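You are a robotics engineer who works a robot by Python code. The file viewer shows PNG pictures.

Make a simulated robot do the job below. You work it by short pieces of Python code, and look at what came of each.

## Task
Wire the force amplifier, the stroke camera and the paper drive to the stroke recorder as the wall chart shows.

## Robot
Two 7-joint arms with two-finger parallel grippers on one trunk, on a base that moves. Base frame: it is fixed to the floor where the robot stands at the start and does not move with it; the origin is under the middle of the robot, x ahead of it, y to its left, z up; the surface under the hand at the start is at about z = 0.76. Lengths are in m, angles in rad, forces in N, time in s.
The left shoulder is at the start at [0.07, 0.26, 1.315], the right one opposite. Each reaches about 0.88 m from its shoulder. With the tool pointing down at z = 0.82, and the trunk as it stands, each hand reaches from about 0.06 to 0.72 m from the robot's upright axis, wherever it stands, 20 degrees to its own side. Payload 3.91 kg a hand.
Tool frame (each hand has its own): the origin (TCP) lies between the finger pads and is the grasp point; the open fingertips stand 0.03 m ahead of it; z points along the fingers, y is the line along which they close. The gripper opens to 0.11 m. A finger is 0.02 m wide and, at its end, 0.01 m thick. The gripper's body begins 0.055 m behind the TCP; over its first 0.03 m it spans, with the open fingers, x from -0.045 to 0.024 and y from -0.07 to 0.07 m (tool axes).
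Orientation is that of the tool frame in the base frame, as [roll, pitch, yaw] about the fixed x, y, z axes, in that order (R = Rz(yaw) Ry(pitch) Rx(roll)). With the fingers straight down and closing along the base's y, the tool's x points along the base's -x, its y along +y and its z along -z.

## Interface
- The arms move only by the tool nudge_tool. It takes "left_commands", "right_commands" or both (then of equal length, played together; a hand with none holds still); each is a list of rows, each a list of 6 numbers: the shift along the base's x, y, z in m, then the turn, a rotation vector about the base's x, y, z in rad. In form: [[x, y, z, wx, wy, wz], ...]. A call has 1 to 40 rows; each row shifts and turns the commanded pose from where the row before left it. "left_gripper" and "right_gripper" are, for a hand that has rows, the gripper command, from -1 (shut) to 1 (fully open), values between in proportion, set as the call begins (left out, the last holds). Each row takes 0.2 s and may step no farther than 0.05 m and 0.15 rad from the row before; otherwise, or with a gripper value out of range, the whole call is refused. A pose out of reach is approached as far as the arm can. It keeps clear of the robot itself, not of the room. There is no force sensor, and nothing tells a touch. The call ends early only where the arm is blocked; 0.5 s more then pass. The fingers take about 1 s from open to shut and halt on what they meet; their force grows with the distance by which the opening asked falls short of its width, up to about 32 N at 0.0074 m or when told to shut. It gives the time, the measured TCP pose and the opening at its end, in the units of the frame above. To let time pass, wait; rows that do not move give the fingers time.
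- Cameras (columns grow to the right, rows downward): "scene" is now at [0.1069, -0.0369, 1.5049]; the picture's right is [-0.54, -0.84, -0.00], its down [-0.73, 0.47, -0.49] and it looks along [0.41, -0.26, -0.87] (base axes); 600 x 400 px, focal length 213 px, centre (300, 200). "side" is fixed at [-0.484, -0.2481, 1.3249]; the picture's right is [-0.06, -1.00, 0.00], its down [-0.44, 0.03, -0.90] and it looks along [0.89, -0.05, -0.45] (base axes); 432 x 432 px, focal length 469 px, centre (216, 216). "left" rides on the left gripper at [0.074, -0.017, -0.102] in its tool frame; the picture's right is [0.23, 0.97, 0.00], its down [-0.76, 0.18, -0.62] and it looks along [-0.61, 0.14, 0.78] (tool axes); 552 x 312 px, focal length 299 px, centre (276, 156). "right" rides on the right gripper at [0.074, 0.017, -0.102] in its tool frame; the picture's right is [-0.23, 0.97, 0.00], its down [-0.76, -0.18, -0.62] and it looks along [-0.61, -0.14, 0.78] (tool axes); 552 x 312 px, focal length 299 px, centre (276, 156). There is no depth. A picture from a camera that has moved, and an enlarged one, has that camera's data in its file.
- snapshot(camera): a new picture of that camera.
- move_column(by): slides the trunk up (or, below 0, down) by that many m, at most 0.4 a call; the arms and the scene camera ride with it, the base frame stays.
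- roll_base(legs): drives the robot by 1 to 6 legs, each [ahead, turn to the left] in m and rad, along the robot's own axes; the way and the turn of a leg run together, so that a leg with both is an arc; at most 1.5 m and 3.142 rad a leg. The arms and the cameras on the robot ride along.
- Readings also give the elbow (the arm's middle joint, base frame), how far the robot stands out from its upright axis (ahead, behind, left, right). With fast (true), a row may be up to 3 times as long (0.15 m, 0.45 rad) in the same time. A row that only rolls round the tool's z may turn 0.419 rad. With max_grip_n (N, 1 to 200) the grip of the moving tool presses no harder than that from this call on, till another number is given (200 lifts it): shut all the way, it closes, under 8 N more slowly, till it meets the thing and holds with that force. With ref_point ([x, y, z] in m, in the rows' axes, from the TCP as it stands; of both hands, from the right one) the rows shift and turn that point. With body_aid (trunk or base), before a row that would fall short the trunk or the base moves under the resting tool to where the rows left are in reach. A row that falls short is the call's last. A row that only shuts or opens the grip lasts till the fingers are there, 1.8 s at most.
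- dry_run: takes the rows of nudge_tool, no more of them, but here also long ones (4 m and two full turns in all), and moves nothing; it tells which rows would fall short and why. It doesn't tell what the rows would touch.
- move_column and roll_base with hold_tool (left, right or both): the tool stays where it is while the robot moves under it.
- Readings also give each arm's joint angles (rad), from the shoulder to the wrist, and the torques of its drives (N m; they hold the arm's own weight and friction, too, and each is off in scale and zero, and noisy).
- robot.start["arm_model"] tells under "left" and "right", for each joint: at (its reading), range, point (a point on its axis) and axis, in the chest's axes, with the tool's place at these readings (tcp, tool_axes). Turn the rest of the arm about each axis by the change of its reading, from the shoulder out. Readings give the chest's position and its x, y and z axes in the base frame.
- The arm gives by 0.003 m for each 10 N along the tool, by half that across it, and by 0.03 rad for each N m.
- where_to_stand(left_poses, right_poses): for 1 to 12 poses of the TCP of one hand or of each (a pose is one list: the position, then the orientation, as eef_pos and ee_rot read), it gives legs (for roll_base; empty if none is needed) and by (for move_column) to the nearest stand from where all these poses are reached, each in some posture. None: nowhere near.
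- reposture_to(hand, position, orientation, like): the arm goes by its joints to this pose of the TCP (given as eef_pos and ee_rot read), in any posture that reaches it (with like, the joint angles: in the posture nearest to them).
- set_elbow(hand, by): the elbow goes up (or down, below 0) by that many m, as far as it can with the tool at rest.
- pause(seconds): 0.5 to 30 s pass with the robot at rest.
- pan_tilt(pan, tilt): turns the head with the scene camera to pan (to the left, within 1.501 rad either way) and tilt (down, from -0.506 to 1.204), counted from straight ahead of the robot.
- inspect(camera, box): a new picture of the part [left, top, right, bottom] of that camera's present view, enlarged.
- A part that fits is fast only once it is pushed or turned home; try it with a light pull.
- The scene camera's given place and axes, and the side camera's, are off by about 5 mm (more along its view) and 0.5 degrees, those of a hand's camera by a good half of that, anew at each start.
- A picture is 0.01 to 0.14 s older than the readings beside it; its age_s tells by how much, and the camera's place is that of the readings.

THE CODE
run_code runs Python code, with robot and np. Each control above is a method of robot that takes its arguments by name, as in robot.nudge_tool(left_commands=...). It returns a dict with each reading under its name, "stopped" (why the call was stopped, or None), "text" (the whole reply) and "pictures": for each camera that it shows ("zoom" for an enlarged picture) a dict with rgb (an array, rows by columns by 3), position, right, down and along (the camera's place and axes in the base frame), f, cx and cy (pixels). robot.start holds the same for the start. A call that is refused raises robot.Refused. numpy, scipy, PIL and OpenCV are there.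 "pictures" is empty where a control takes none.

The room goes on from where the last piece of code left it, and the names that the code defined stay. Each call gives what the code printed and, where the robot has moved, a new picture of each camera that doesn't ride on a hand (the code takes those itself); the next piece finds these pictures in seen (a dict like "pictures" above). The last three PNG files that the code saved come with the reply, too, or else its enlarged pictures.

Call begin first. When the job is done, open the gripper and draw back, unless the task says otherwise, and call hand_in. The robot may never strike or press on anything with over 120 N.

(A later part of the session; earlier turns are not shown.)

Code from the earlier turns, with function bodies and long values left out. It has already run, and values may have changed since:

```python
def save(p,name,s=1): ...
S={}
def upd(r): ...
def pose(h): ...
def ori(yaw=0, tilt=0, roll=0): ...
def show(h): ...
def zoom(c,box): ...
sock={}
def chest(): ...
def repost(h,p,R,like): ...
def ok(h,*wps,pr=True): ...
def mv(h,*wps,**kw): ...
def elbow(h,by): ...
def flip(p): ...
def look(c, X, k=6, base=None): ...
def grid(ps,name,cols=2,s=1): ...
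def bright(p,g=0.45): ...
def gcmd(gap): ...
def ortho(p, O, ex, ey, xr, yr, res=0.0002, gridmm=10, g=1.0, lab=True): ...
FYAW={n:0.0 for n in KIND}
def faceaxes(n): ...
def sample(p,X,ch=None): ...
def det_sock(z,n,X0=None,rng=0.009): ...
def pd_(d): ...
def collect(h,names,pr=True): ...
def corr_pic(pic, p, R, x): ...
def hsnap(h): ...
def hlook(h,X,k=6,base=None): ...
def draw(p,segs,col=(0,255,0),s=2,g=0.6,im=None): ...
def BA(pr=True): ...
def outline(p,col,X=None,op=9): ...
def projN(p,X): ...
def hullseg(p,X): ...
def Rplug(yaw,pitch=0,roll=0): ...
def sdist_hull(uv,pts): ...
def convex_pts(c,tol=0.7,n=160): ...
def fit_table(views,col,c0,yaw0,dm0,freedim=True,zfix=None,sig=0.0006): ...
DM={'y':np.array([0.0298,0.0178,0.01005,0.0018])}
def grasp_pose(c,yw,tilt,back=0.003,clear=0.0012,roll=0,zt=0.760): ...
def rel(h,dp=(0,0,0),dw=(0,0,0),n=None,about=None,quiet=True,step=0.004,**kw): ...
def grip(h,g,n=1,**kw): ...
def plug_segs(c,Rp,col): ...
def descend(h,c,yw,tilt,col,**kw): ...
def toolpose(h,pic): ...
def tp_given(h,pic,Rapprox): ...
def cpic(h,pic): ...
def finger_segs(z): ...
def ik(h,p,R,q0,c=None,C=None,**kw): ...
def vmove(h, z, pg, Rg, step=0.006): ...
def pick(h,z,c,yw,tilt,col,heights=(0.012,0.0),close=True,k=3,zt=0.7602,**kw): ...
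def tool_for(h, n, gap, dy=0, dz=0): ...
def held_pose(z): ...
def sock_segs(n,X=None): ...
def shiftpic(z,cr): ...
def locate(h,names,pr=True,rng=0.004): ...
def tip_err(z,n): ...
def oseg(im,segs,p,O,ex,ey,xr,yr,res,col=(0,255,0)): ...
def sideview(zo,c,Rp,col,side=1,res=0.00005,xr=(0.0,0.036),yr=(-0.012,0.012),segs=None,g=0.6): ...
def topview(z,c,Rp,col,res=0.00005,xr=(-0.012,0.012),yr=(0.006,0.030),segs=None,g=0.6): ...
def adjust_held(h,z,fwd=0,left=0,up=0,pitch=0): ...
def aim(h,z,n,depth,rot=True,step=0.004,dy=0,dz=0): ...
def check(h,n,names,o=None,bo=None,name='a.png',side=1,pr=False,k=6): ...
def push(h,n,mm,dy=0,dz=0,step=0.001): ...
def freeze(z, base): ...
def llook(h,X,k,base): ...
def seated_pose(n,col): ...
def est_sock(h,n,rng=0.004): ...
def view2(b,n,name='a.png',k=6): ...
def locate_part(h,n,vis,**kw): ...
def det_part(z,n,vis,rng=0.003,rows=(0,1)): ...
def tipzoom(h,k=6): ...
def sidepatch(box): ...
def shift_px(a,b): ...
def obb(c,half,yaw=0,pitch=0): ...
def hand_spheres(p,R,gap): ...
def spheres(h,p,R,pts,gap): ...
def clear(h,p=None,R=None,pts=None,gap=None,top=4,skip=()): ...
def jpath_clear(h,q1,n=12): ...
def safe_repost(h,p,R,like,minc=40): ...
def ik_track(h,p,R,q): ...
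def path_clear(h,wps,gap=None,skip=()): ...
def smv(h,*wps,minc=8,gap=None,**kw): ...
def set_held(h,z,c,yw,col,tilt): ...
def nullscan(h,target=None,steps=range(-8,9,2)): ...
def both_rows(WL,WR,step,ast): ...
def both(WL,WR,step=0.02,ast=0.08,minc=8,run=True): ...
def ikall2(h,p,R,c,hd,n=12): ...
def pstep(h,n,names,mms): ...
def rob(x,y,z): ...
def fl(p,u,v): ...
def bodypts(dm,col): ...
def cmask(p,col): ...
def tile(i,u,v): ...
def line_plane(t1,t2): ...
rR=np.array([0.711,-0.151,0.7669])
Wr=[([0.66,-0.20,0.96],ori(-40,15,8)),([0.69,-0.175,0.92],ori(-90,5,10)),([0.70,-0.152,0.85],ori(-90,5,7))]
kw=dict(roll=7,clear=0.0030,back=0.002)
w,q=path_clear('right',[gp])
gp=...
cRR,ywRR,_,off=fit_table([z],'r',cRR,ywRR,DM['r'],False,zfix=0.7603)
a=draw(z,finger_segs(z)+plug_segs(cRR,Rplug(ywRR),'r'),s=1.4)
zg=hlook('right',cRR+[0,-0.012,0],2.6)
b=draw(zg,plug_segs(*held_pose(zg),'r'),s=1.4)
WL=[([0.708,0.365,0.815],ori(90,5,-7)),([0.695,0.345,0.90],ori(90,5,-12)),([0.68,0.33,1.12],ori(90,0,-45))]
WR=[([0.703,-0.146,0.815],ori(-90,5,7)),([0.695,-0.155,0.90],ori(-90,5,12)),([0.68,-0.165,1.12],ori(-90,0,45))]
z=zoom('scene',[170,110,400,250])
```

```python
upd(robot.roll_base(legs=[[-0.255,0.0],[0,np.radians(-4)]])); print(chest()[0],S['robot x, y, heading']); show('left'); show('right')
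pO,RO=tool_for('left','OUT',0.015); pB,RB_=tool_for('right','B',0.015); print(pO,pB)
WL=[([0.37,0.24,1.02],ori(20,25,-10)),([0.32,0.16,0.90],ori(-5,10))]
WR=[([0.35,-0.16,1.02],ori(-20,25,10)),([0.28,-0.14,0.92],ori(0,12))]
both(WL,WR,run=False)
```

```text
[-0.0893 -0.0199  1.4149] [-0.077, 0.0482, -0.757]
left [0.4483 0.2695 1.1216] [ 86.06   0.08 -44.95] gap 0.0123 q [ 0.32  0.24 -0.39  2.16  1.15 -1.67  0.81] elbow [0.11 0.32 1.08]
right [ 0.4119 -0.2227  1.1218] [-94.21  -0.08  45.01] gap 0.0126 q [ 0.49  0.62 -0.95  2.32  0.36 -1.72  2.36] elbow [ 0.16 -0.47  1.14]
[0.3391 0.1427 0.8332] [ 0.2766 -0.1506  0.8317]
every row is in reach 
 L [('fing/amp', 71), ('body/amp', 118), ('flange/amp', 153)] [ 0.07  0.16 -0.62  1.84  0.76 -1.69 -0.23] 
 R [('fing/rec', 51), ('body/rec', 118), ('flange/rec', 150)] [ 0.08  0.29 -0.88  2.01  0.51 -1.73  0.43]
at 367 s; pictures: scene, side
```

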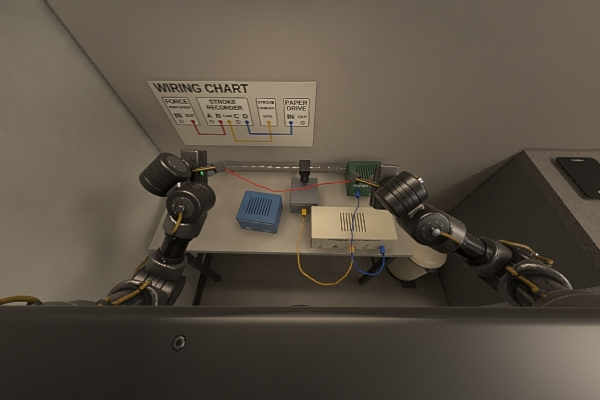

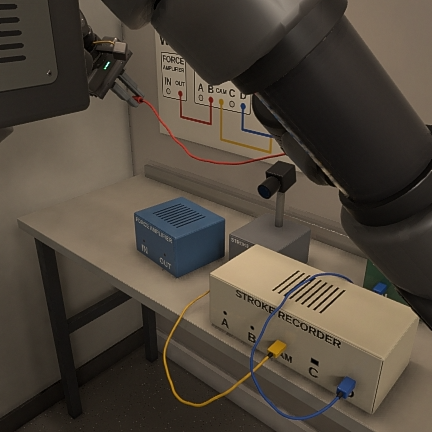

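```python
both(WL,WR,step=0.015)
both([([0.275,0.11,0.87],ori(-35,30)),([0.275,0.075,0.838],ori(-45,45))],[(pB+[-0.008,0.005,0.03],RB_),(pB,RB_)],step=0.012)
br=locate('right',['A','B','C']); bl=locate('left',['A','B','C','OUT','AIN'])
tip_err(br,'B'); c,Rp=held_pose(br)
zl=llook('left',c+Rp[:,0]*0.015,4.5,bl); zr=llook('right',c+Rp[:,0]*0.02,2.6,br)
def axis_segs(c,Rp): return [(c+Rp@[-0.03,0,0],c+Rp@[0.06,0,0]),(c+Rp@[0.045,0,-0.006],c+Rp@[0.045,0,0.006]),(c+Rp@[0.015,0,-0.008],c+Rp@[0.015,0,0.008])]
save({'rgb':sideview(zl,c,Rp,'r',xr=(-0.03,0.065),yr=(-0.015,0.015),res=0.00006,segs=axis_segs(c,Rp))},'a.png')
save({'rgb':draw(zr,plug_segs(c,Rp,'r')+sock_segs('B'))},'b.png'); save(bright(flip(bl),0.7),'c.png',1.6)
```

```text
every row is in reach 
 L [('fing/amp', 71), ('body/amp', 118), ('flange/amp', 153)] [ 0.07  0.16 -0.62  1.84  0.76 -1.69 -0.23] 
 R [('fing/rec', 51), ('body/rec', 118), ('flange/rec', 150)] [ 0.08  0.29 -0.88  2.01  0.51 -1.73  0.43]
left [0.3181 0.1584 0.9018] [-5.32  9.97 -0.2 ] gap 0.0123 q [ 0.06  0.15 -0.61  1.86  0.73 -1.69 -0.22] elbow [0.02 0.28 1.04]
right [ 0.2799 -0.1416  0.9201] [ 0.05 11.86  0.03] gap 0.0126 q [ 0.07  0.28 -0.86  2.01  0.48 -1.73  0.45] elbow [ 0.04 -0.36  1.05]
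every row is in reach 
 L [('fing/amp', 78), ('body/amp', 111), ('body/table', 111)] [-0.26 -0.38  0.39  1.68 -0.88 -0.86 -0.53] 
 R [('body/rec', 35), ('fing/rec', 50), ('flange/rec', 72)] [-0.06  0.08 -0.57  1.72  0.48 -1.54  0.12]
left [0.2732 0.0749 0.8375] [-44.68  45.15   0.02] gap 0.0123 q [-0.3  -0.09  0.01  1.71 -0.67 -0.72 -0.24] elbow [-0.11  0.21  1.05]
right [ 0.2755 -0.1491  0.8309] [0.34 5.04 0.03] gap 0.0126 q [-0.06  0.09 -0.58  1.71  0.46 -1.54  0.15] elbow [-0.01 -0.29  1.04]
    A True [ 0.0044 -0.6124 -1.6653] w 7.44 h 7.44 rms 0.035
    B False [ 0.006  -0.8443 -1.5425] w 7.27 h 7.27 rms 0.120
    C True [ 0.0073 -1.015  -1.635 ] w 13.06 h 9.05 rms 0.010
right cam shift [ 0.2485  0.6365  1.2931  0.2832 -0.6194  0.1727] n 2 chi 1.4
    A True [-0.0012  0.162   0.2872] w 7.40 h 7.40 rms 0.039
    B True [-0.0059  0.8223  0.3114] w 7.38 h 7.38 rms 0.057
    C False [-0.0199  2.7849  3.105 ] w 12.84 h 9.31 rms 0.220
    OUT True [-0.1095 -0.848  -0.041 ] w 7.42 h 7.42 rms 0.037
left cam shift [-0.6248  1.0942  0.1521  0.7553 -0.2765 -0.9945] n 3 chi 1.2
tip: in -15.29 left 1.99 up -0.58 mm; yaw -0.14 pitch(down) -0.07 roll -0.05
at 378 s; pictures: scene, side, a.png, b.png, c.png
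```

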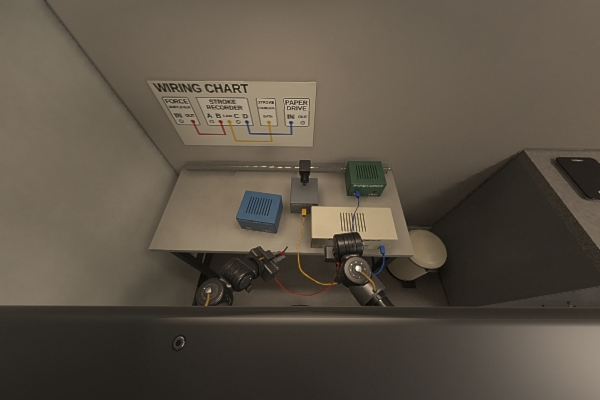

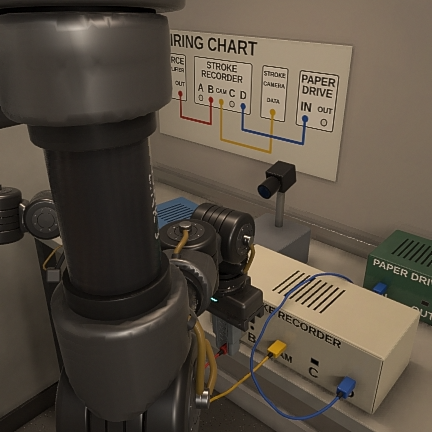

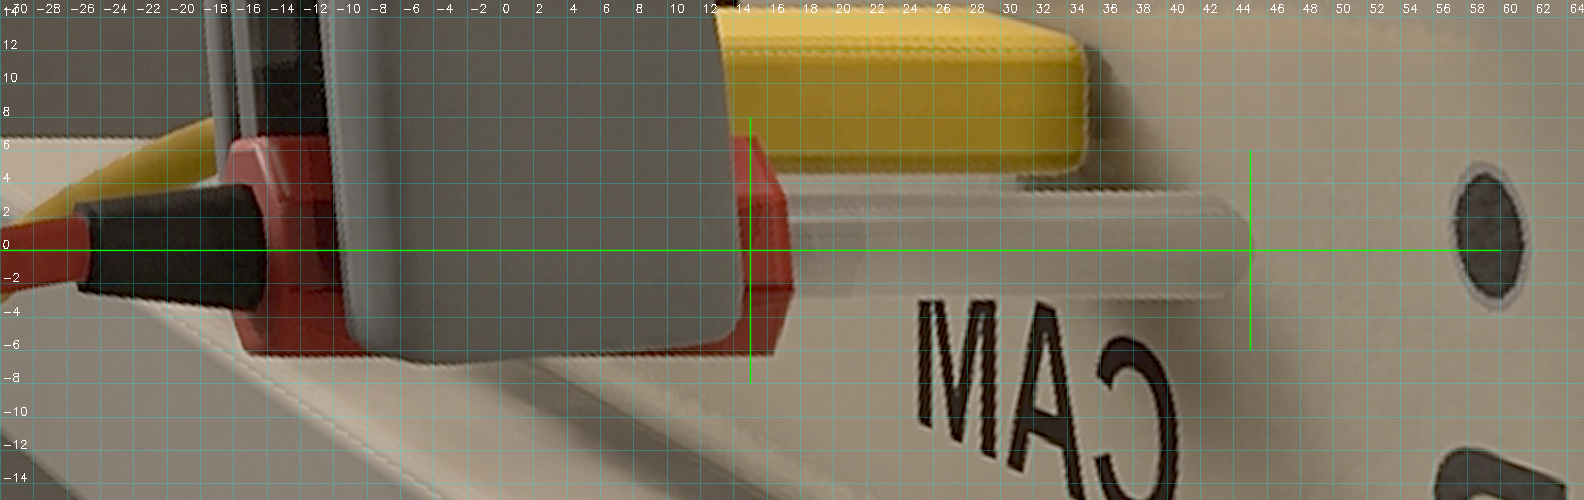

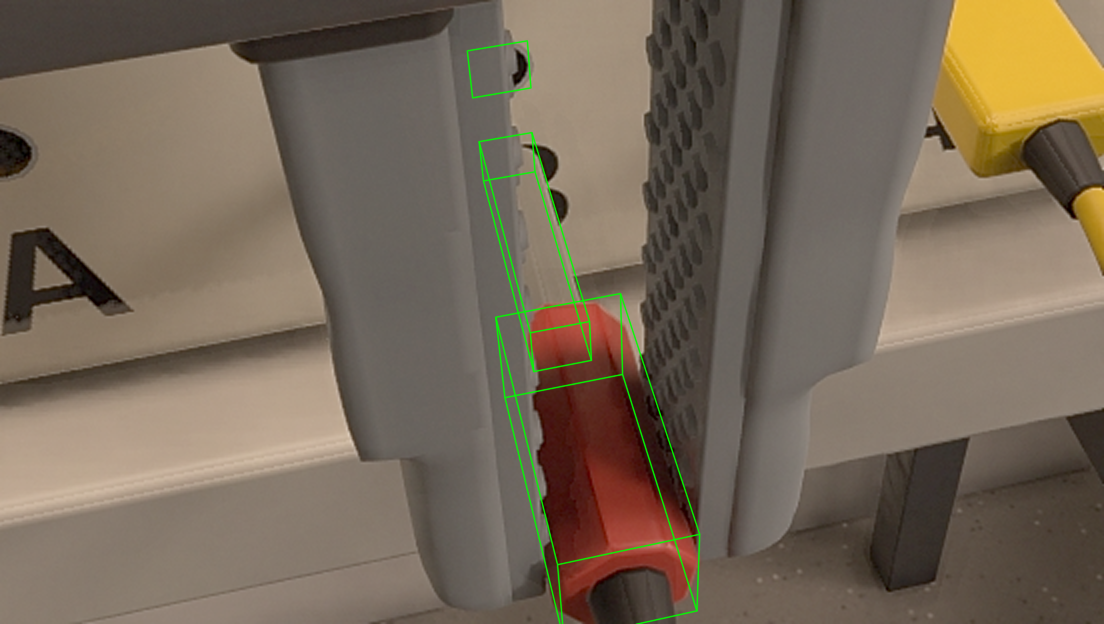

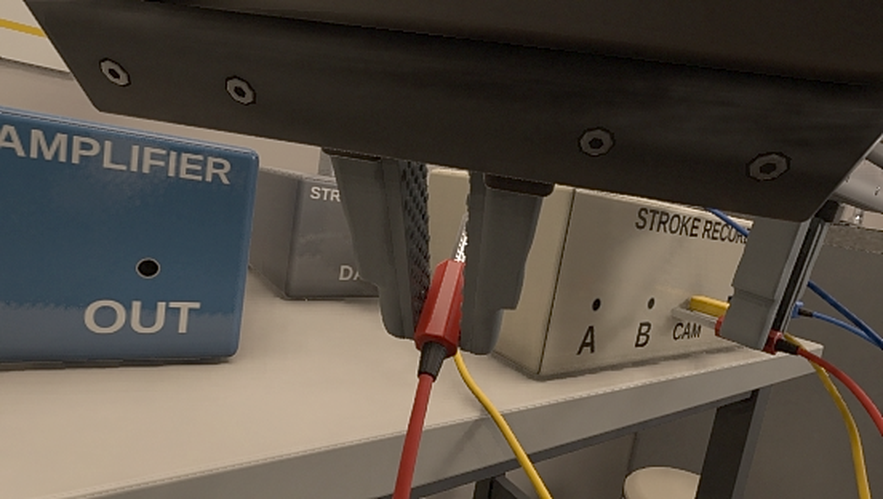

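```python
adjust_held('right',br,0.2,0,0.3)
aim('right',br,'B',-0.002,step=0.003)
br=locate('right',['A','C'],pr=False)
aim('right',br,'B',0.002,rot=False,step=0.0015); print(S['right_joint torques'])
bl=locate('left',['A','OUT'],pr=False)
br=check('right','B',['A','C'],'left',bl)
```

```text
tip: in -15.10 left 1.99 up -0.28 mm; yaw -0.14 pitch(down) -0.07 roll -0.05
tip: in -2.45 left -1.94 up 0.94 mm; yaw -0.10 pitch(down) -0.15 roll -0.02
[8.14, -1.87, 0.21, 7.26, -0.07, 0.07, 0.04]
tip: in 1.86 left 1.21 up -0.31 mm; yaw -0.12 pitch(down) -0.10 roll -0.04
at 380 s; pictures: scene, side, a.png
```

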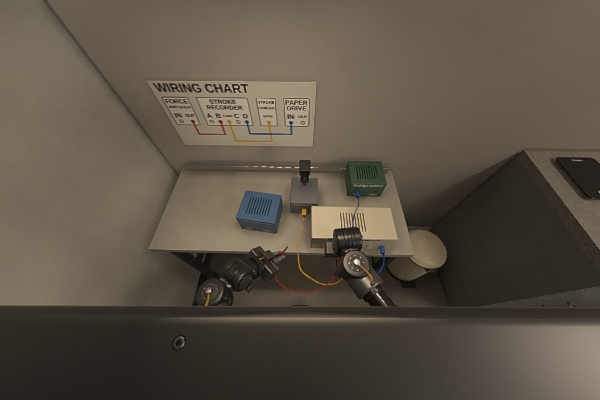

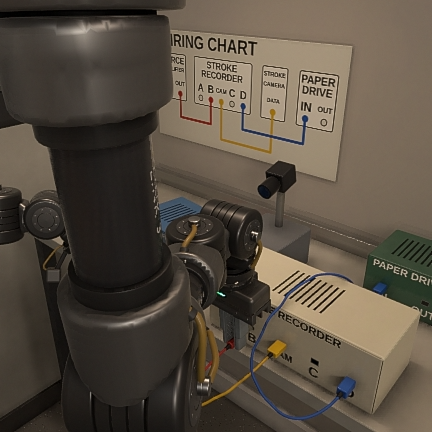

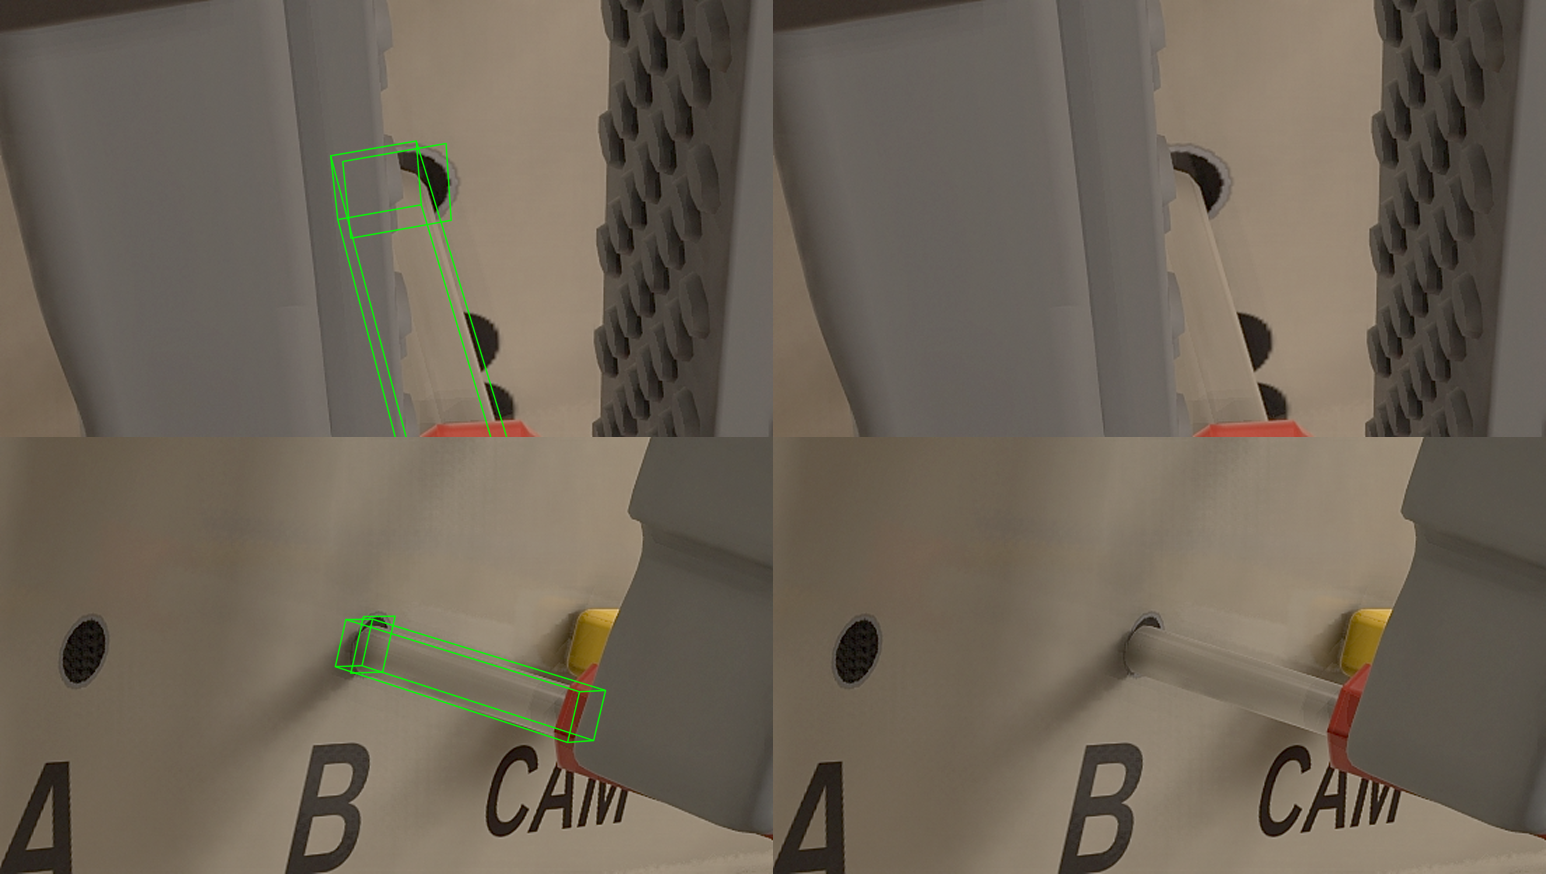

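```python
push('right','B',2.5,-0.7,0.3); br=locate('right',['A','C'],pr=False); tip_err(br,'B')
for mm in[4,5,5,5,4]:
    br=pstep('right','B',['A','C'],[mm]); tq=S['right_joint torques']
    if np.hypot(tq[4],tq[5])>2.2: break
bl=locate('left',['A','OUT'],pr=False)
br=check('right','B',['A','C'],'left',bl,k=4)
```

```text
tq [8.66, -0.98, -0.49, 8.08, 0.1, -0.09, 0.12]
tip: in 3.95 left 0.37 up 0.26 mm; yaw -0.11 pitch(down) -0.16 roll -0.04
tq [8.94, -2.15, 0.0, 7.22, 0.08, -0.03, 0.05]
tip: in 7.24 left 0.30 up 0.03 mm; yaw -0.16 pitch(down) -0.10 roll -0.05
     depth if level 7.28 cam shift [ 0.1971 -0.5404  0.3302]
tq [10.63, -1.44, 0.83, 7.98, 0.02, 0.58, -0.04]
tip: in 11.37 left 0.12 up 0.12 mm; yaw -0.12 pitch(down) -0.00 roll -0.03
     depth if level 11.50 cam shift [-0.0706 -0.477   0.355 ]
tq [10.18, -1.29, 0.31, 7.36, 0.1, 0.46, 0.12]
tip: in 16.12 left 0.07 up 0.10 mm; yaw 0.05 pitch(down) 0.16 roll 0.03
     depth if level 16.22 cam shift [-0.6196 -0.3662  1.1261]
tq [13.73, -1.91, 1.25, 8.1, 0.1, 1.74, 0.13]
tip: in 19.35 left 0.10 up 0.00 mm; yaw 0.01 pitch(down) 0.51 roll -0.08
     depth if level 19.35 cam shift [-0.2275  0.3519  1.1033]
tq [13.76, -1.05, 0.44, 8.55, 0.12, 2.01, 0.1]
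tip: in 23.49 left 0.05 up 0.12 mm; yaw 0.03 pitch(down) 0.50 roll -0.05
     depth if level 23.59 cam shift [-0.2287 -0.7601  0.6881]
tip: in 23.49 left 0.05 up 0.11 mm; yaw 0.03 pitch(down) 0.50 roll -0.05
at 387 s; pictures: scene, side, a.png
```

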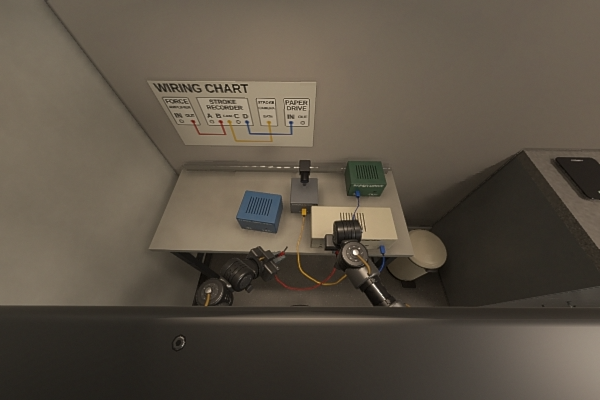

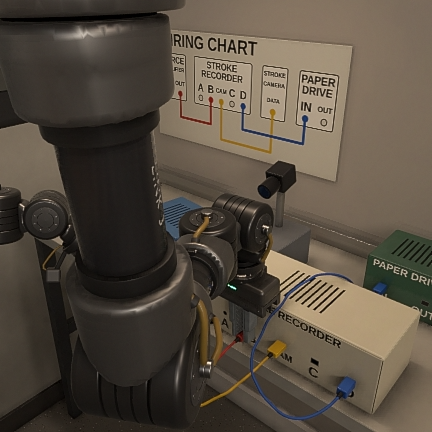

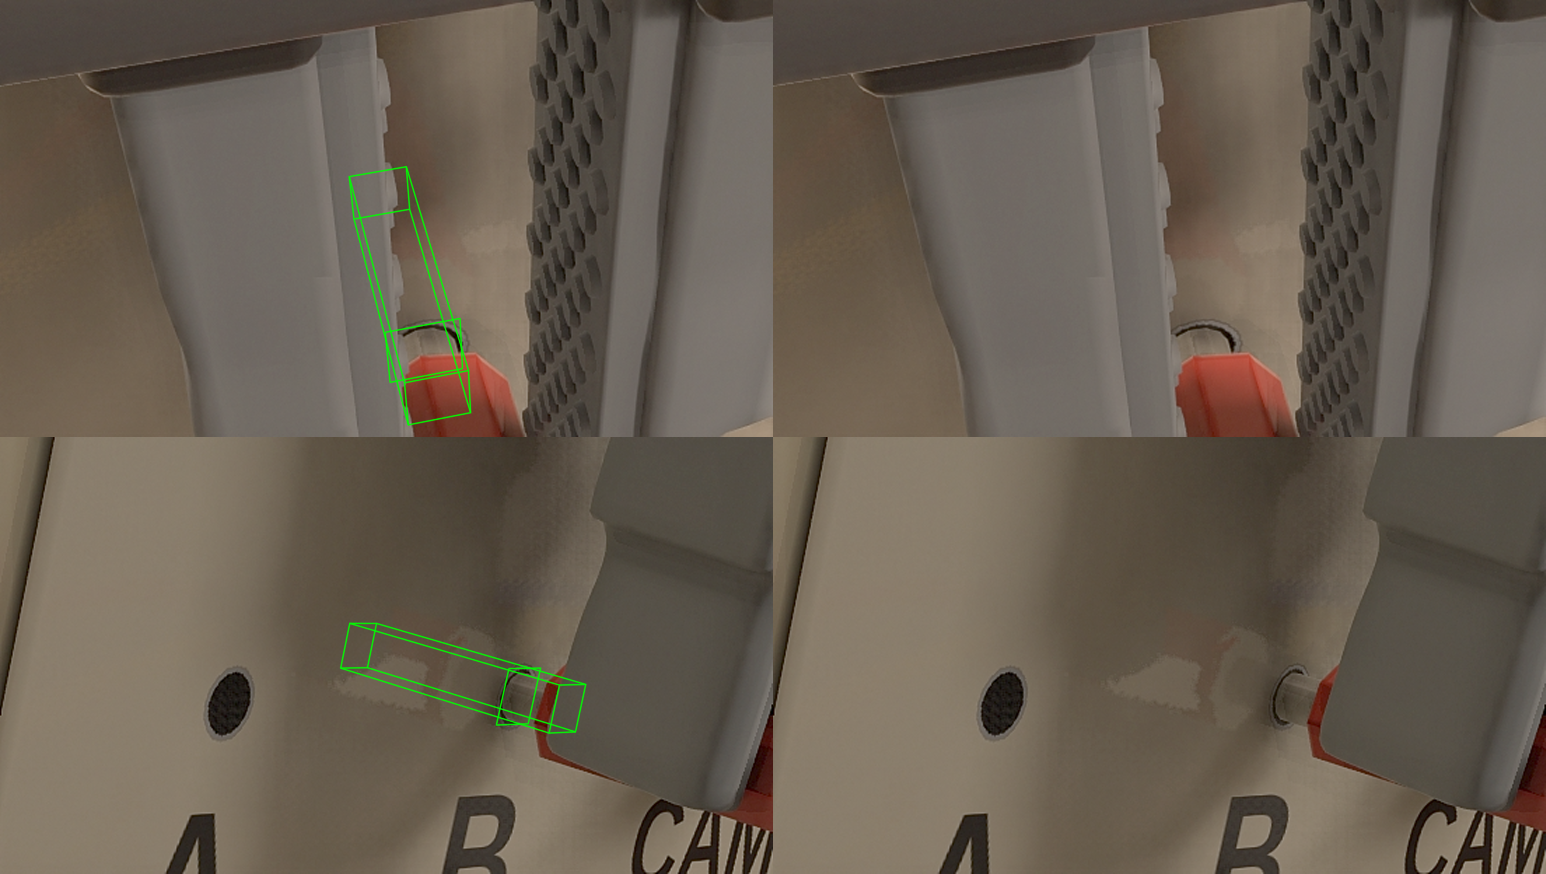

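```python
for mm in[2.5,2,2,1.5,1.5]:
    br=pstep('right','B',['A','C'],[mm]); tq=S['right_joint torques']
    if np.hypot(tq[4],tq[5])>3.8: break
bl=locate('left',['A','OUT'],pr=False)
br=check('right','B',['A','C'],'left',bl,k=3)
```

```text
tq [13.59, -1.77, 0.54, 7.98, 0.01, 1.89, -0.01]
tip: in 26.05 left 0.07 up 0.03 mm; yaw 0.01 pitch(down) 0.38 roll -0.05
     depth if level 26.08 cam shift [ 0.0334 -0.5942  0.5271]
tq [14.23, -1.09, 0.92, 8.14, 0.19, 1.88, 0.08]
tip: in 27.71 left 0.05 up 0.03 mm; yaw 0.03 pitch(down) 0.55 roll -0.02
     depth if level 27.73 cam shift [ 0.8532  0.2028 -0.0664]
tq [13.75, -0.67, 1.16, 9.14, 0.3, 1.86, 0.16]
tip: in 28.64 left -0.00 up 0.10 mm; yaw 0.13 pitch(down) 0.49 roll 0.04
     depth if level 28.73 cam shift [ 0.4977 -0.4956  1.5805]
tq [15.0, -1.58, 0.42, 9.2, 0.17, 2.34, 0.17]
tip: in 30.61 left 0.04 up -0.07 mm; yaw 0.04 pitch(down) 0.66 roll -0.05
     depth if level 30.55 cam shift [1.0194 0.3867 0.282 ]
tq [16.2, -2.21, 1.14, 9.34, 0.02, 2.65, -0.05]
tip: in 30.61 left 0.03 up -0.08 mm; yaw 0.03 pitch(down) 0.68 roll -0.07
     depth if level 30.54 cam shift [1.0632 0.4268 0.3115]
tip: in 30.61 left 0.03 up -0.08 mm; yaw 0.03 pitch(down) 0.68 roll -0.07
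at 391 s; pictures: scene, side, a.png
```

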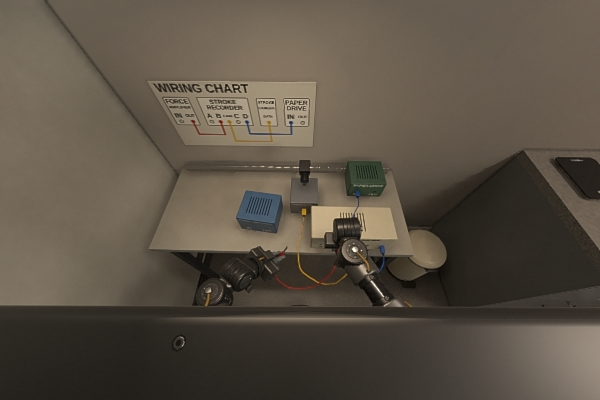

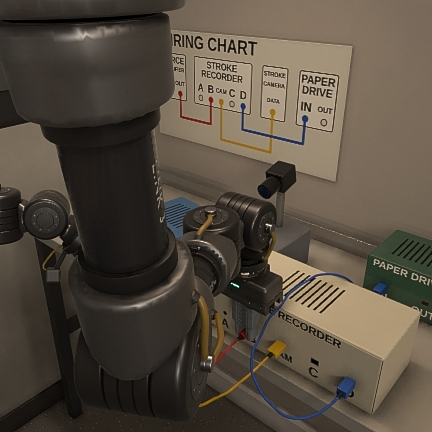

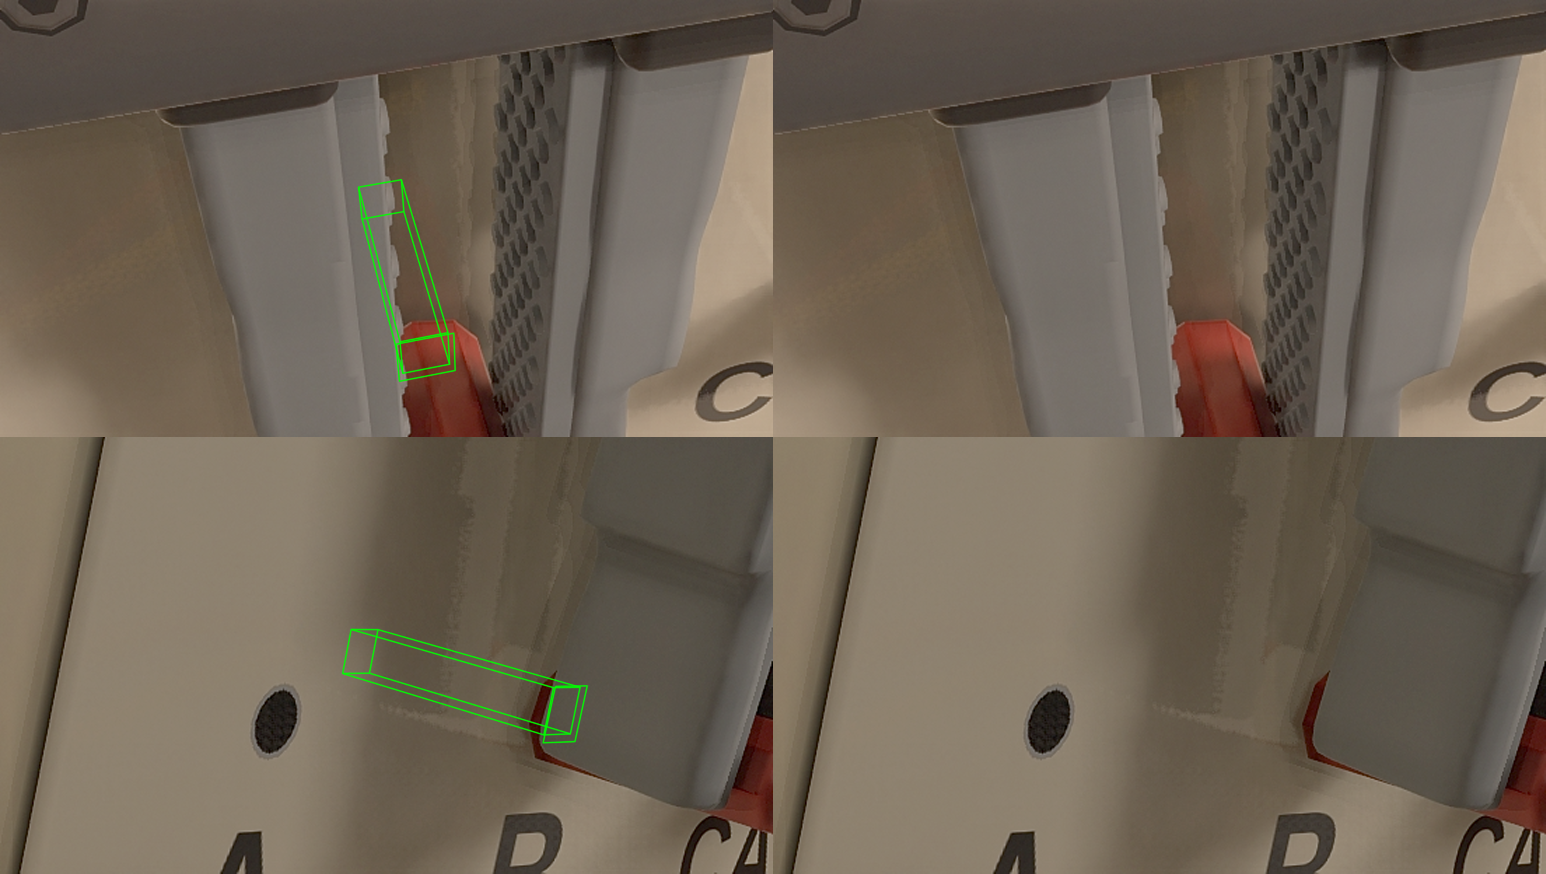

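```python
br=pstep('right','B',['A','C'],[1.2,-6.8,-2,1.8])
grip('right',gcmd(0.026),n=3)
rel('right',(-0.005,0,0.02),step=0.005); rel('right',(-0.01,0.008,0.03),step=0.008,quiet=False)
bl=locate('left',['A','OUT'],pr=False); br=locate('right',['A','C'],pr=False); c,Rp=seated_pose('B','r')
grid([draw(llook('left',c,6,bl),plug_segs(c,Rp,'r')[:12],s=1.4),draw(llook('right',c,3,br),plug_segs(c,Rp,'r')[:12],s=1.4)],'a.png')
```

```text
tq [17.72, -2.19, 1.69, 9.34, -0.07, 3.14, 0.11]
tip: in 30.61 left 0.03 up -0.09 mm; yaw 0.03 pitch(down) 0.77 roll -0.10
     depth if level 30.54 cam shift [1.037  0.4238 0.2816]
tq [9.93, -1.32, -0.19, 8.1, 0.19, 0.38, 0.02]
tip: in 30.60 left 0.02 up 0.06 mm; yaw 0.03 pitch(down) 0.26 roll -0.01
     depth if level 30.65 cam shift [0.0822 0.3716 0.5992]
tq [6.56, -1.4, -1.2, 8.13, 0.29, -0.82, 0.06]
tip: in 30.55 left 0.01 up 0.24 mm; yaw 0.07 pitch(down) -0.11 roll 0.05
     depth if level 30.75 cam shift [-0.4778 -0.1451  0.7521]
tq [8.12, -1.85, -0.16, 7.1, 0.01, -0.65, 0.02]
tip: in 30.56 left 0.00 up 0.23 mm; yaw 0.06 pitch(down) -0.19 roll 0.05
     depth if level 30.76 cam shift [-0.4916 -0.1403  0.664 ]
right gap 0.0254
right [ 0.3069 -0.1435  0.8814] [ 0.5   5.21 -0.03] gap 0.0254 q [ 0.04  0.11 -0.61  1.79  0.44 -1.7   0.2 ] elbow [ 0.03 -0.3   1.03]
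at 398 s; pictures: scene, side, a.png
```

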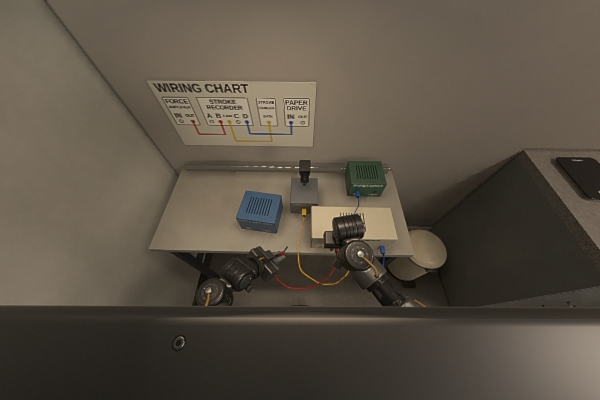

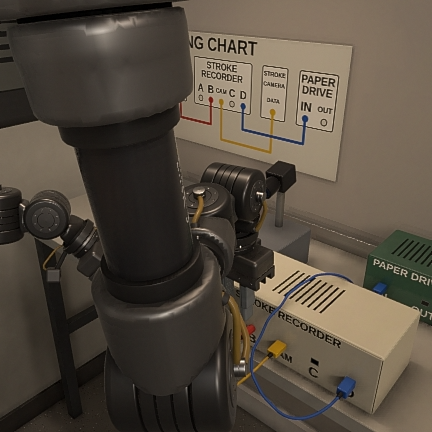

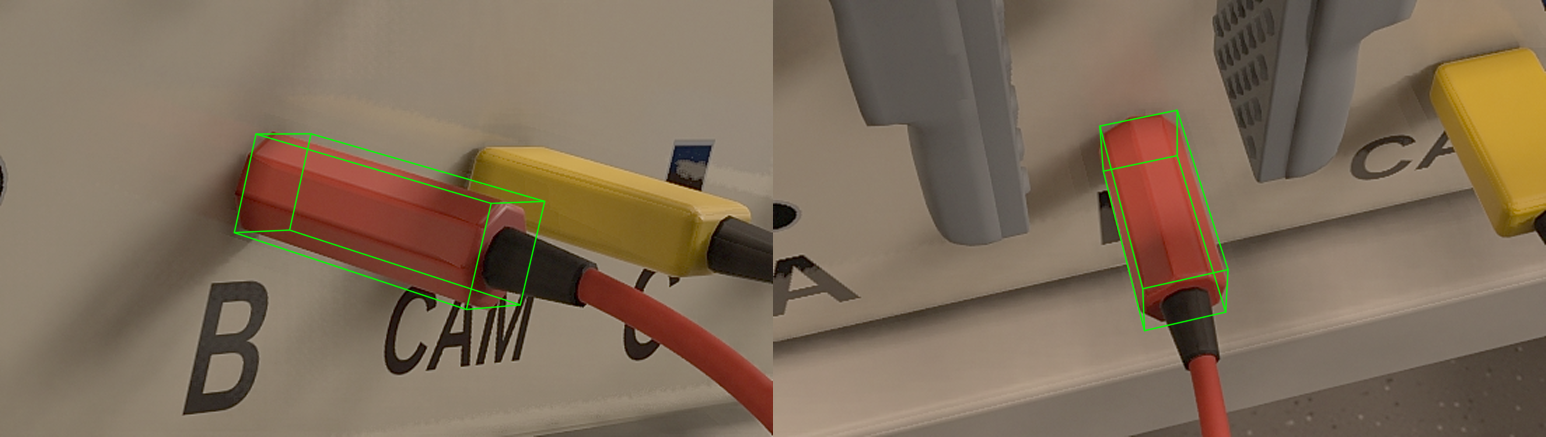

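```python
pO,RO=tool_for('left','OUT',0.015)
smv('left',([0.30,0.13,0.86],ori(-20,18)),(pO+[-0.01,0,0.005],RO),(pO,RO),step=0.012)
smv('right',([0.29,-0.10,0.91],ori(15,20)),([0.285,-0.045,0.875],ori(45,38)),step=0.012,gap=0.03)
bl=locate('left',['OUT','AIN']); br=locate('right',['A','OUT','AIN'])
tip_err(bl,'OUT'); c,Rp=held_pose(bl)
zr=llook('right',c+Rp[:,0]*0.015,4.5,br); zl=llook('left',c+Rp[:,0]*0.02,2.6,bl)
save({'rgb':sideview(zr,c,Rp,'r',xr=(-0.03,0.065),yr=(-0.015,0.015),res=0.00006,segs=axis_segs(c,Rp))},'a.png')
save({'rgb':draw(zl,plug_segs(c,Rp,'r')+sock_segs('OUT'))},'b.png'); save(bright(flip(br),0.7),'c.png',1.6)
```

```text
clear [('body/amp', 45), ('fing/amp', 52), ('flange/amp', 81)]
left [0.3402 0.1435 0.8323] [-7.43  4.87 -0.32] gap 0.0123 q [ 0.06 -0.02 -0.33  1.55  0.2  -1.52 -0.02] elbow [0.03 0.23 1.04]
  clear [('fing/rec', 21), ('body/rec', 63), ('flange/rec', 108)]
right [ 0.2854 -0.0447  0.8748] [45.24 37.7  -0.03] gap 0.0254 q [-0.18  0.08 -0.48  1.83 -0.28 -0.97  0.  ] elbow [-0.05 -0.3   1.04]
    OUT False [0.2442 1.8908 4.2321] w 7.34 h 7.34 rms 0.330
    AIN True [0.0925 0.7163 0.9826] w 7.44 h 7.44 rms 0.035
left cam shift [-0.1775 -0.6782 -0.7913 -0.4005  0.4085 -0.2602] n 1 chi 0.9
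    A True [ 0.0012 -0.1685 -1.8689] w 7.49 h 7.49 rms 0.042
    OUT False [-0.5013 -3.8808 -3.6761] w 6.61 h 6.61 rms 0.287
    AIN True [ 0.2295  1.777  -1.5406] w 7.51 h 7.51 rms 0.054
right cam shift [ 1.191   0.4753  0.9237 -0.5321 -0.5581  0.0044] n 2 chi 1.3
tip: in -11.97 left 1.12 up -0.57 mm; yaw -0.17 pitch(down) -0.18 roll -0.42
at 403 s; pictures: scene, side, a.png, b.png, c.png
```

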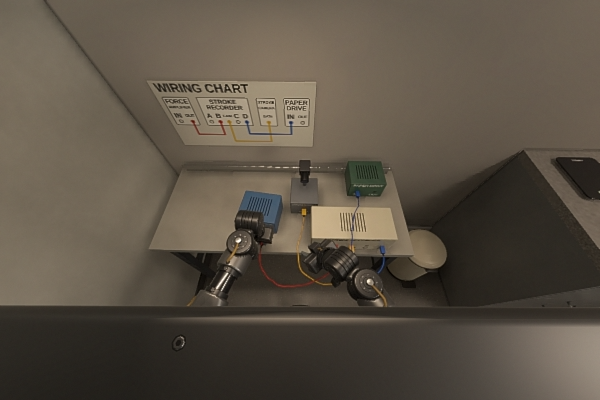

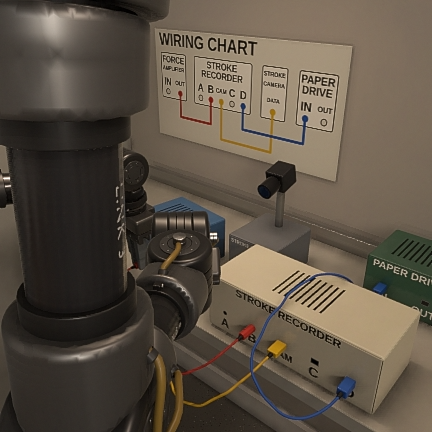

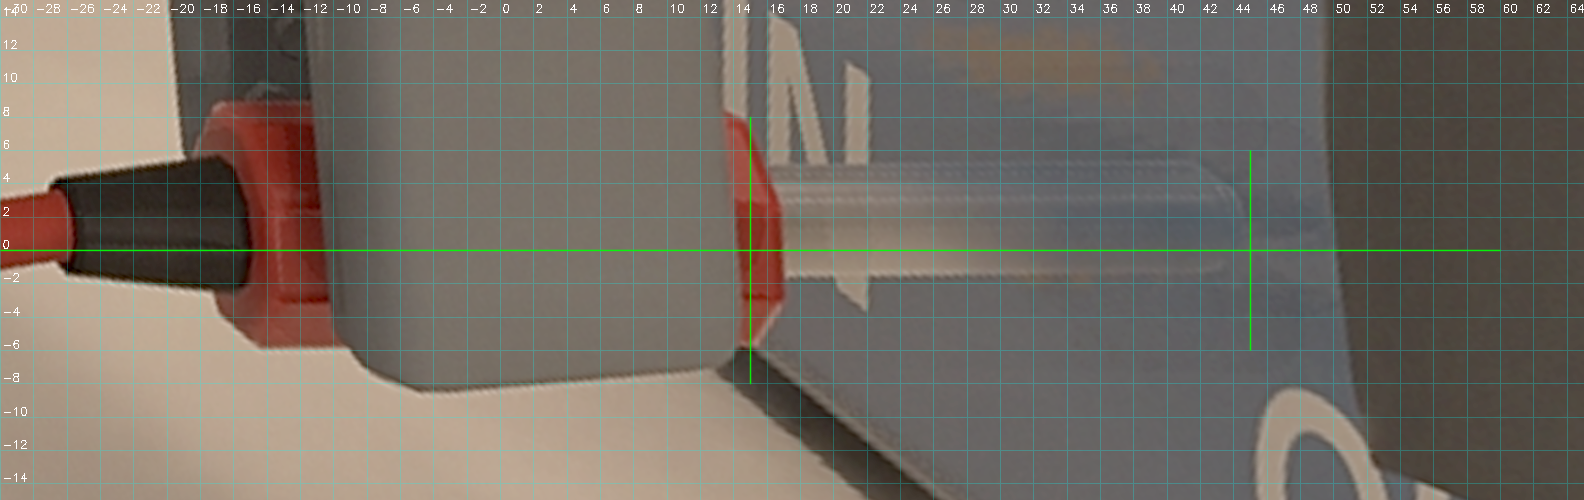

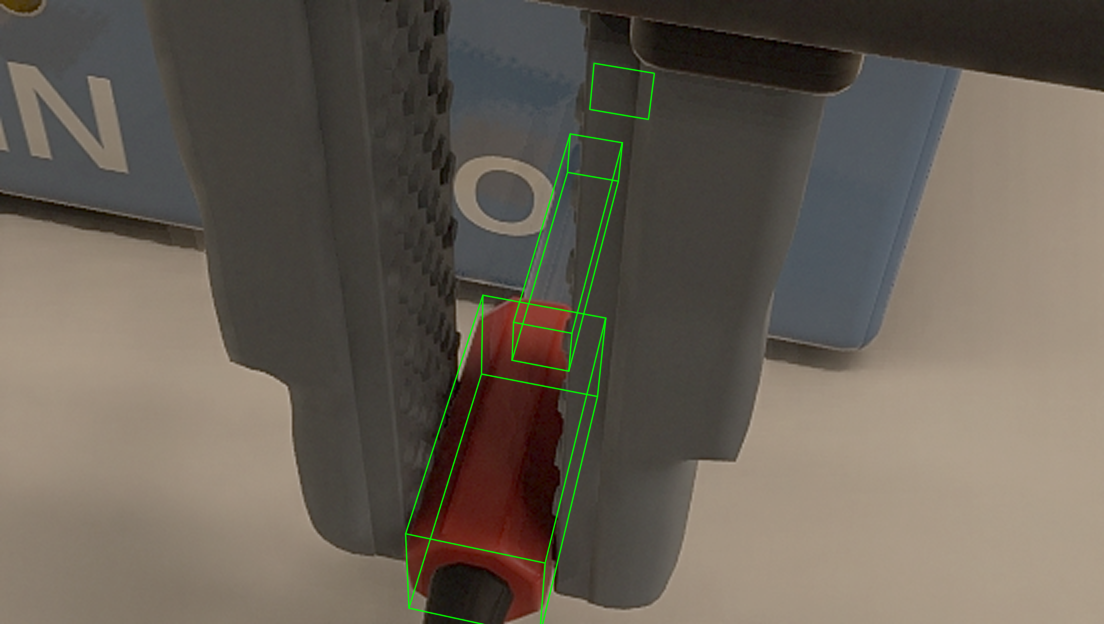

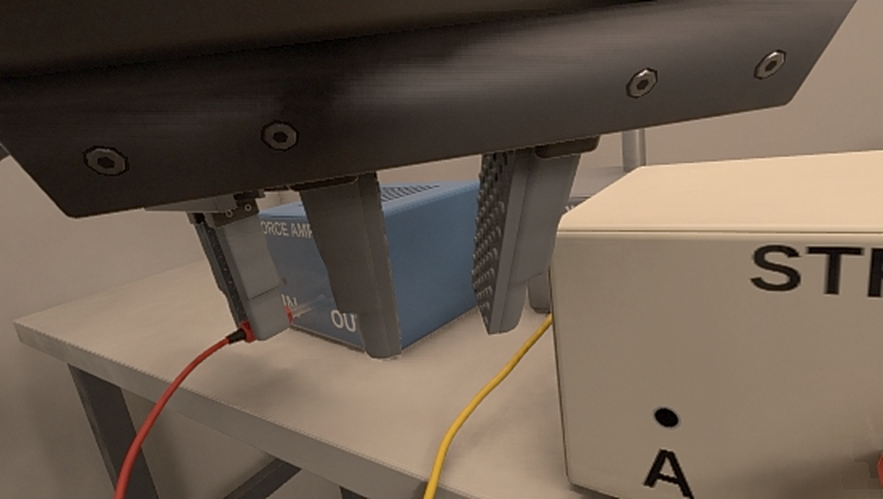

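```python
grip('right',gcmd(0.002))
bl=locate('left',['AIN']); br=locate('right',['A','OUT','AIN'])
tip_err(bl,'OUT'); c,Rp=held_pose(bl)
zr=llook('right',c+Rp[:,0]*0.02,4.5,br)
ein,er,ez=faceaxes('OUT')
save({'rgb':sideview(zr,c,Rp,'r',xr=(-0.03,0.065),yr=(-0.015,0.015),res=0.00006,segs=axis_segs(c,Rp)+[(sock['OUT']-ein*0.02,sock['OUT'])]+sock_segs('OUT'))},'a.png')
```

```text
right gap 0.0
    AIN True [0.0895 0.6932 0.9646] w 7.44 h 7.44 rms 0.033
left cam shift [-0.1825 -0.6612 -0.7695 -0.3898  0.4009 -0.2521] n 1 chi 0.9
    A True [ 0.0014 -0.1999 -1.8651] w 7.48 h 7.48 rms 0.041
    OUT True [ 0.1403  1.086  -1.6903] w 7.52 h 7.52 rms 0.050
    AIN True [ 0.1959  1.5168 -1.5729] w 7.50 h 7.50 rms 0.056
right cam shift [ 1.0596  0.4651  0.9932 -0.3761 -0.6356  0.001 ] n 3 chi 1.2
tip: in -12.13 left 1.24 up -0.55 mm; yaw -0.17 pitch(down) -0.19 roll -0.42
at 404 s; pictures: scene, side, a.png
```

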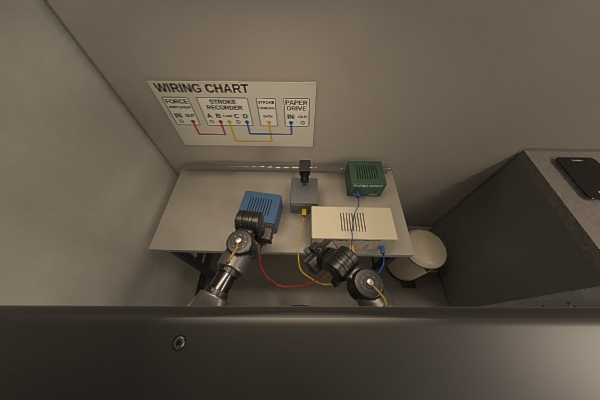

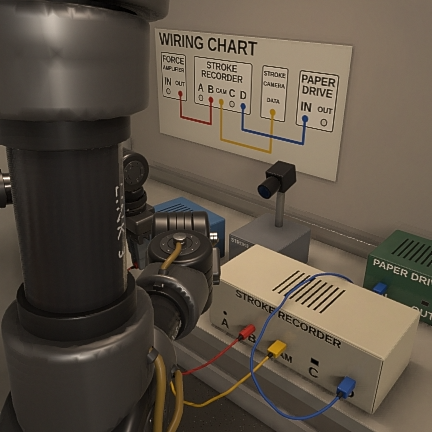

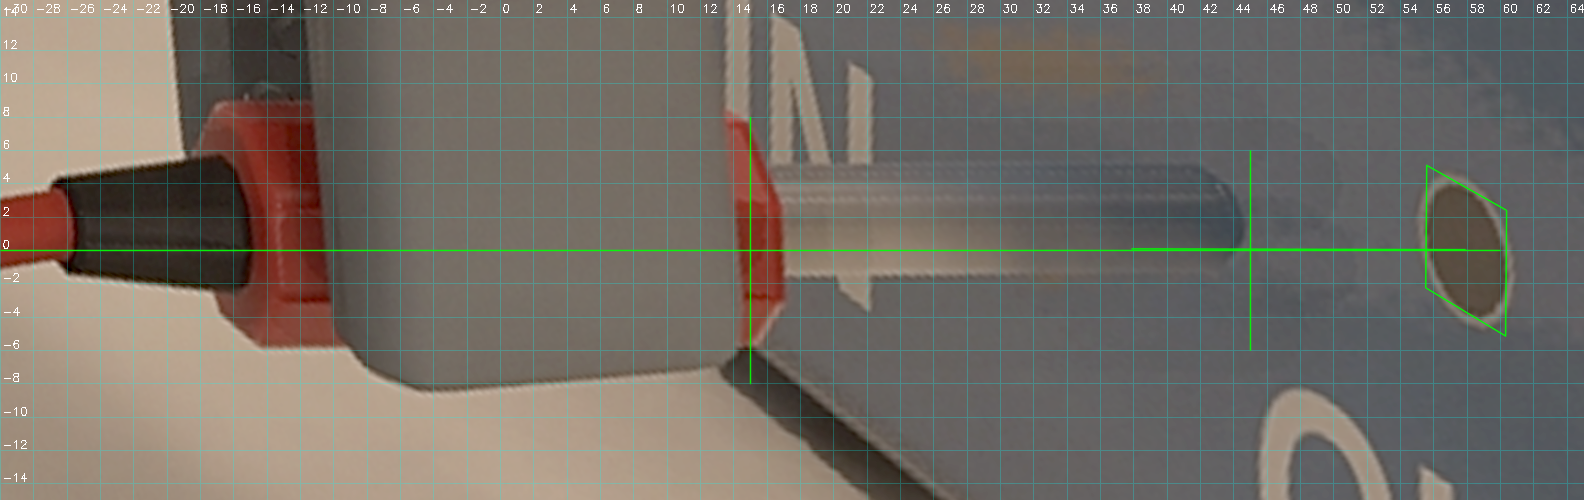

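```python
adjust_held('left',bl,-0.4,0,1.7,pitch=-0.3)
aim('left',bl,'OUT',-0.002,step=0.003,dy=0.0003)
def obs_check(name='a.png'):
    global bl,br
    bl=locate('left',['AIN'],pr=False); br=locate('right',['A','AIN'],pr=False)
    t,e=tip_err(bl,'OUT'); c,Rp=held_pose(bl)
    zr=llook('right',sock['OUT']-ein*0.012,6,br); zl=llook('left',sock['OUT']-ein*0.006,5,bl)
    Rf=Rplug(FYAW['OUT']); c0=sock['OUT']-ein*0.045
    a=sideview(zr,c0,Rf,'r',xr=(0.005,0.055),yr=(-0.013,0.013),res=0.00006,segs=[(sock['OUT']-ein*0.04,sock['OUT'])]+sock_segs('OUT'))
    b=draw(zl,plug_segs(c,Rp,'r')[12:]+sock_segs('OUT'),s=1.4,g=0.5)
    grid([a,b],name)
obs_check()
```

```text
tip: in -12.54 left 1.26 up 1.39 mm; yaw -0.17 pitch(down) -0.49 roll -0.42
tip: in -2.27 left 0.88 up 0.26 mm; yaw -0.12 pitch(down) 0.08 roll -0.39
at 405 s; pictures: scene, side, a.png
```

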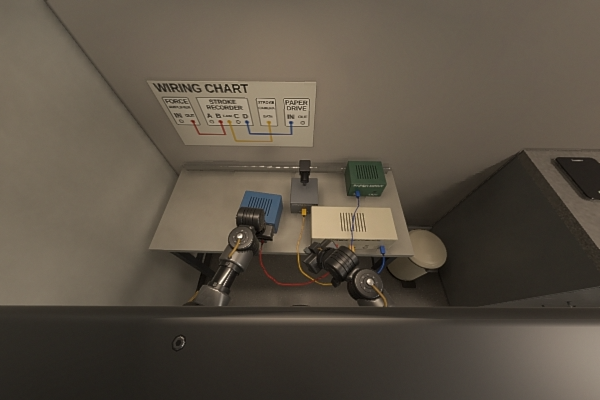

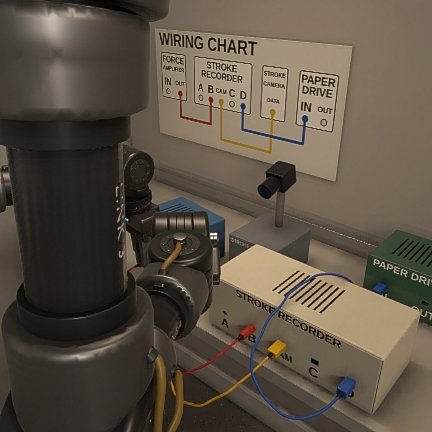

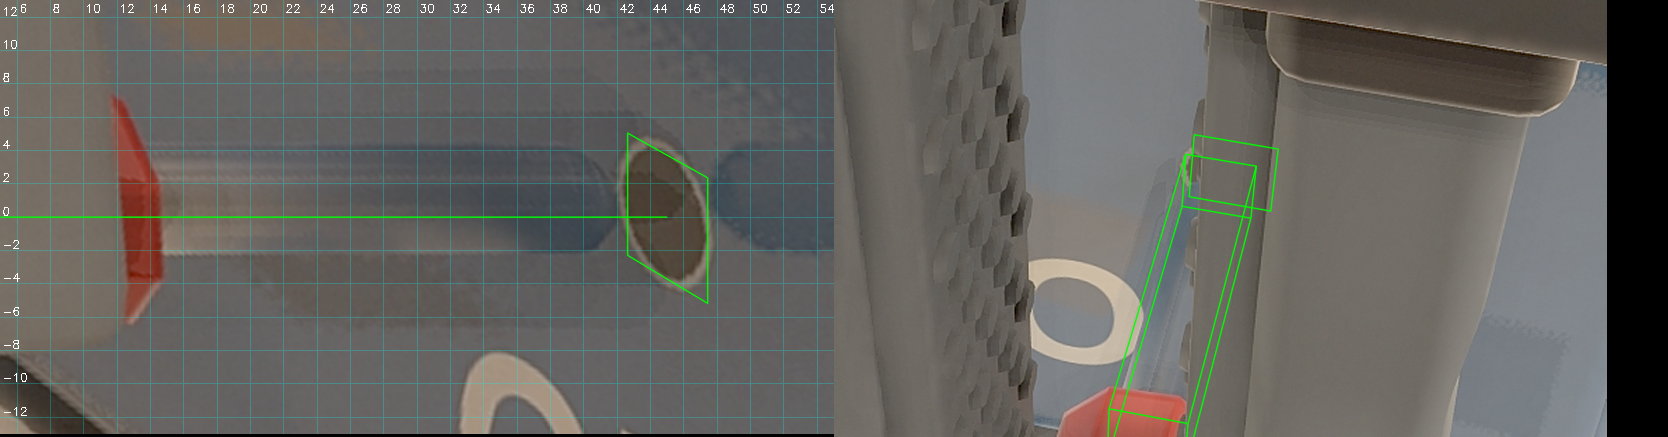

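```python
adjust_held('left',bl,0,0.3,0.3)
push('left','OUT',1.5,-0.9,-0.5); push('left','OUT',3)
obs_check()
```

```text
tq [9.86, -4.21, -0.67, 6.28, 0.06, -0.01, 0.1]
tq [10.39, -5.23, -0.03, 6.94, -0.12, 0.11, -0.12]
tip: in 1.29 left 0.06 up 1.00 mm; yaw -0.11 pitch(down) 0.08 roll -0.38
at 407 s; pictures: scene, side, a.png
```

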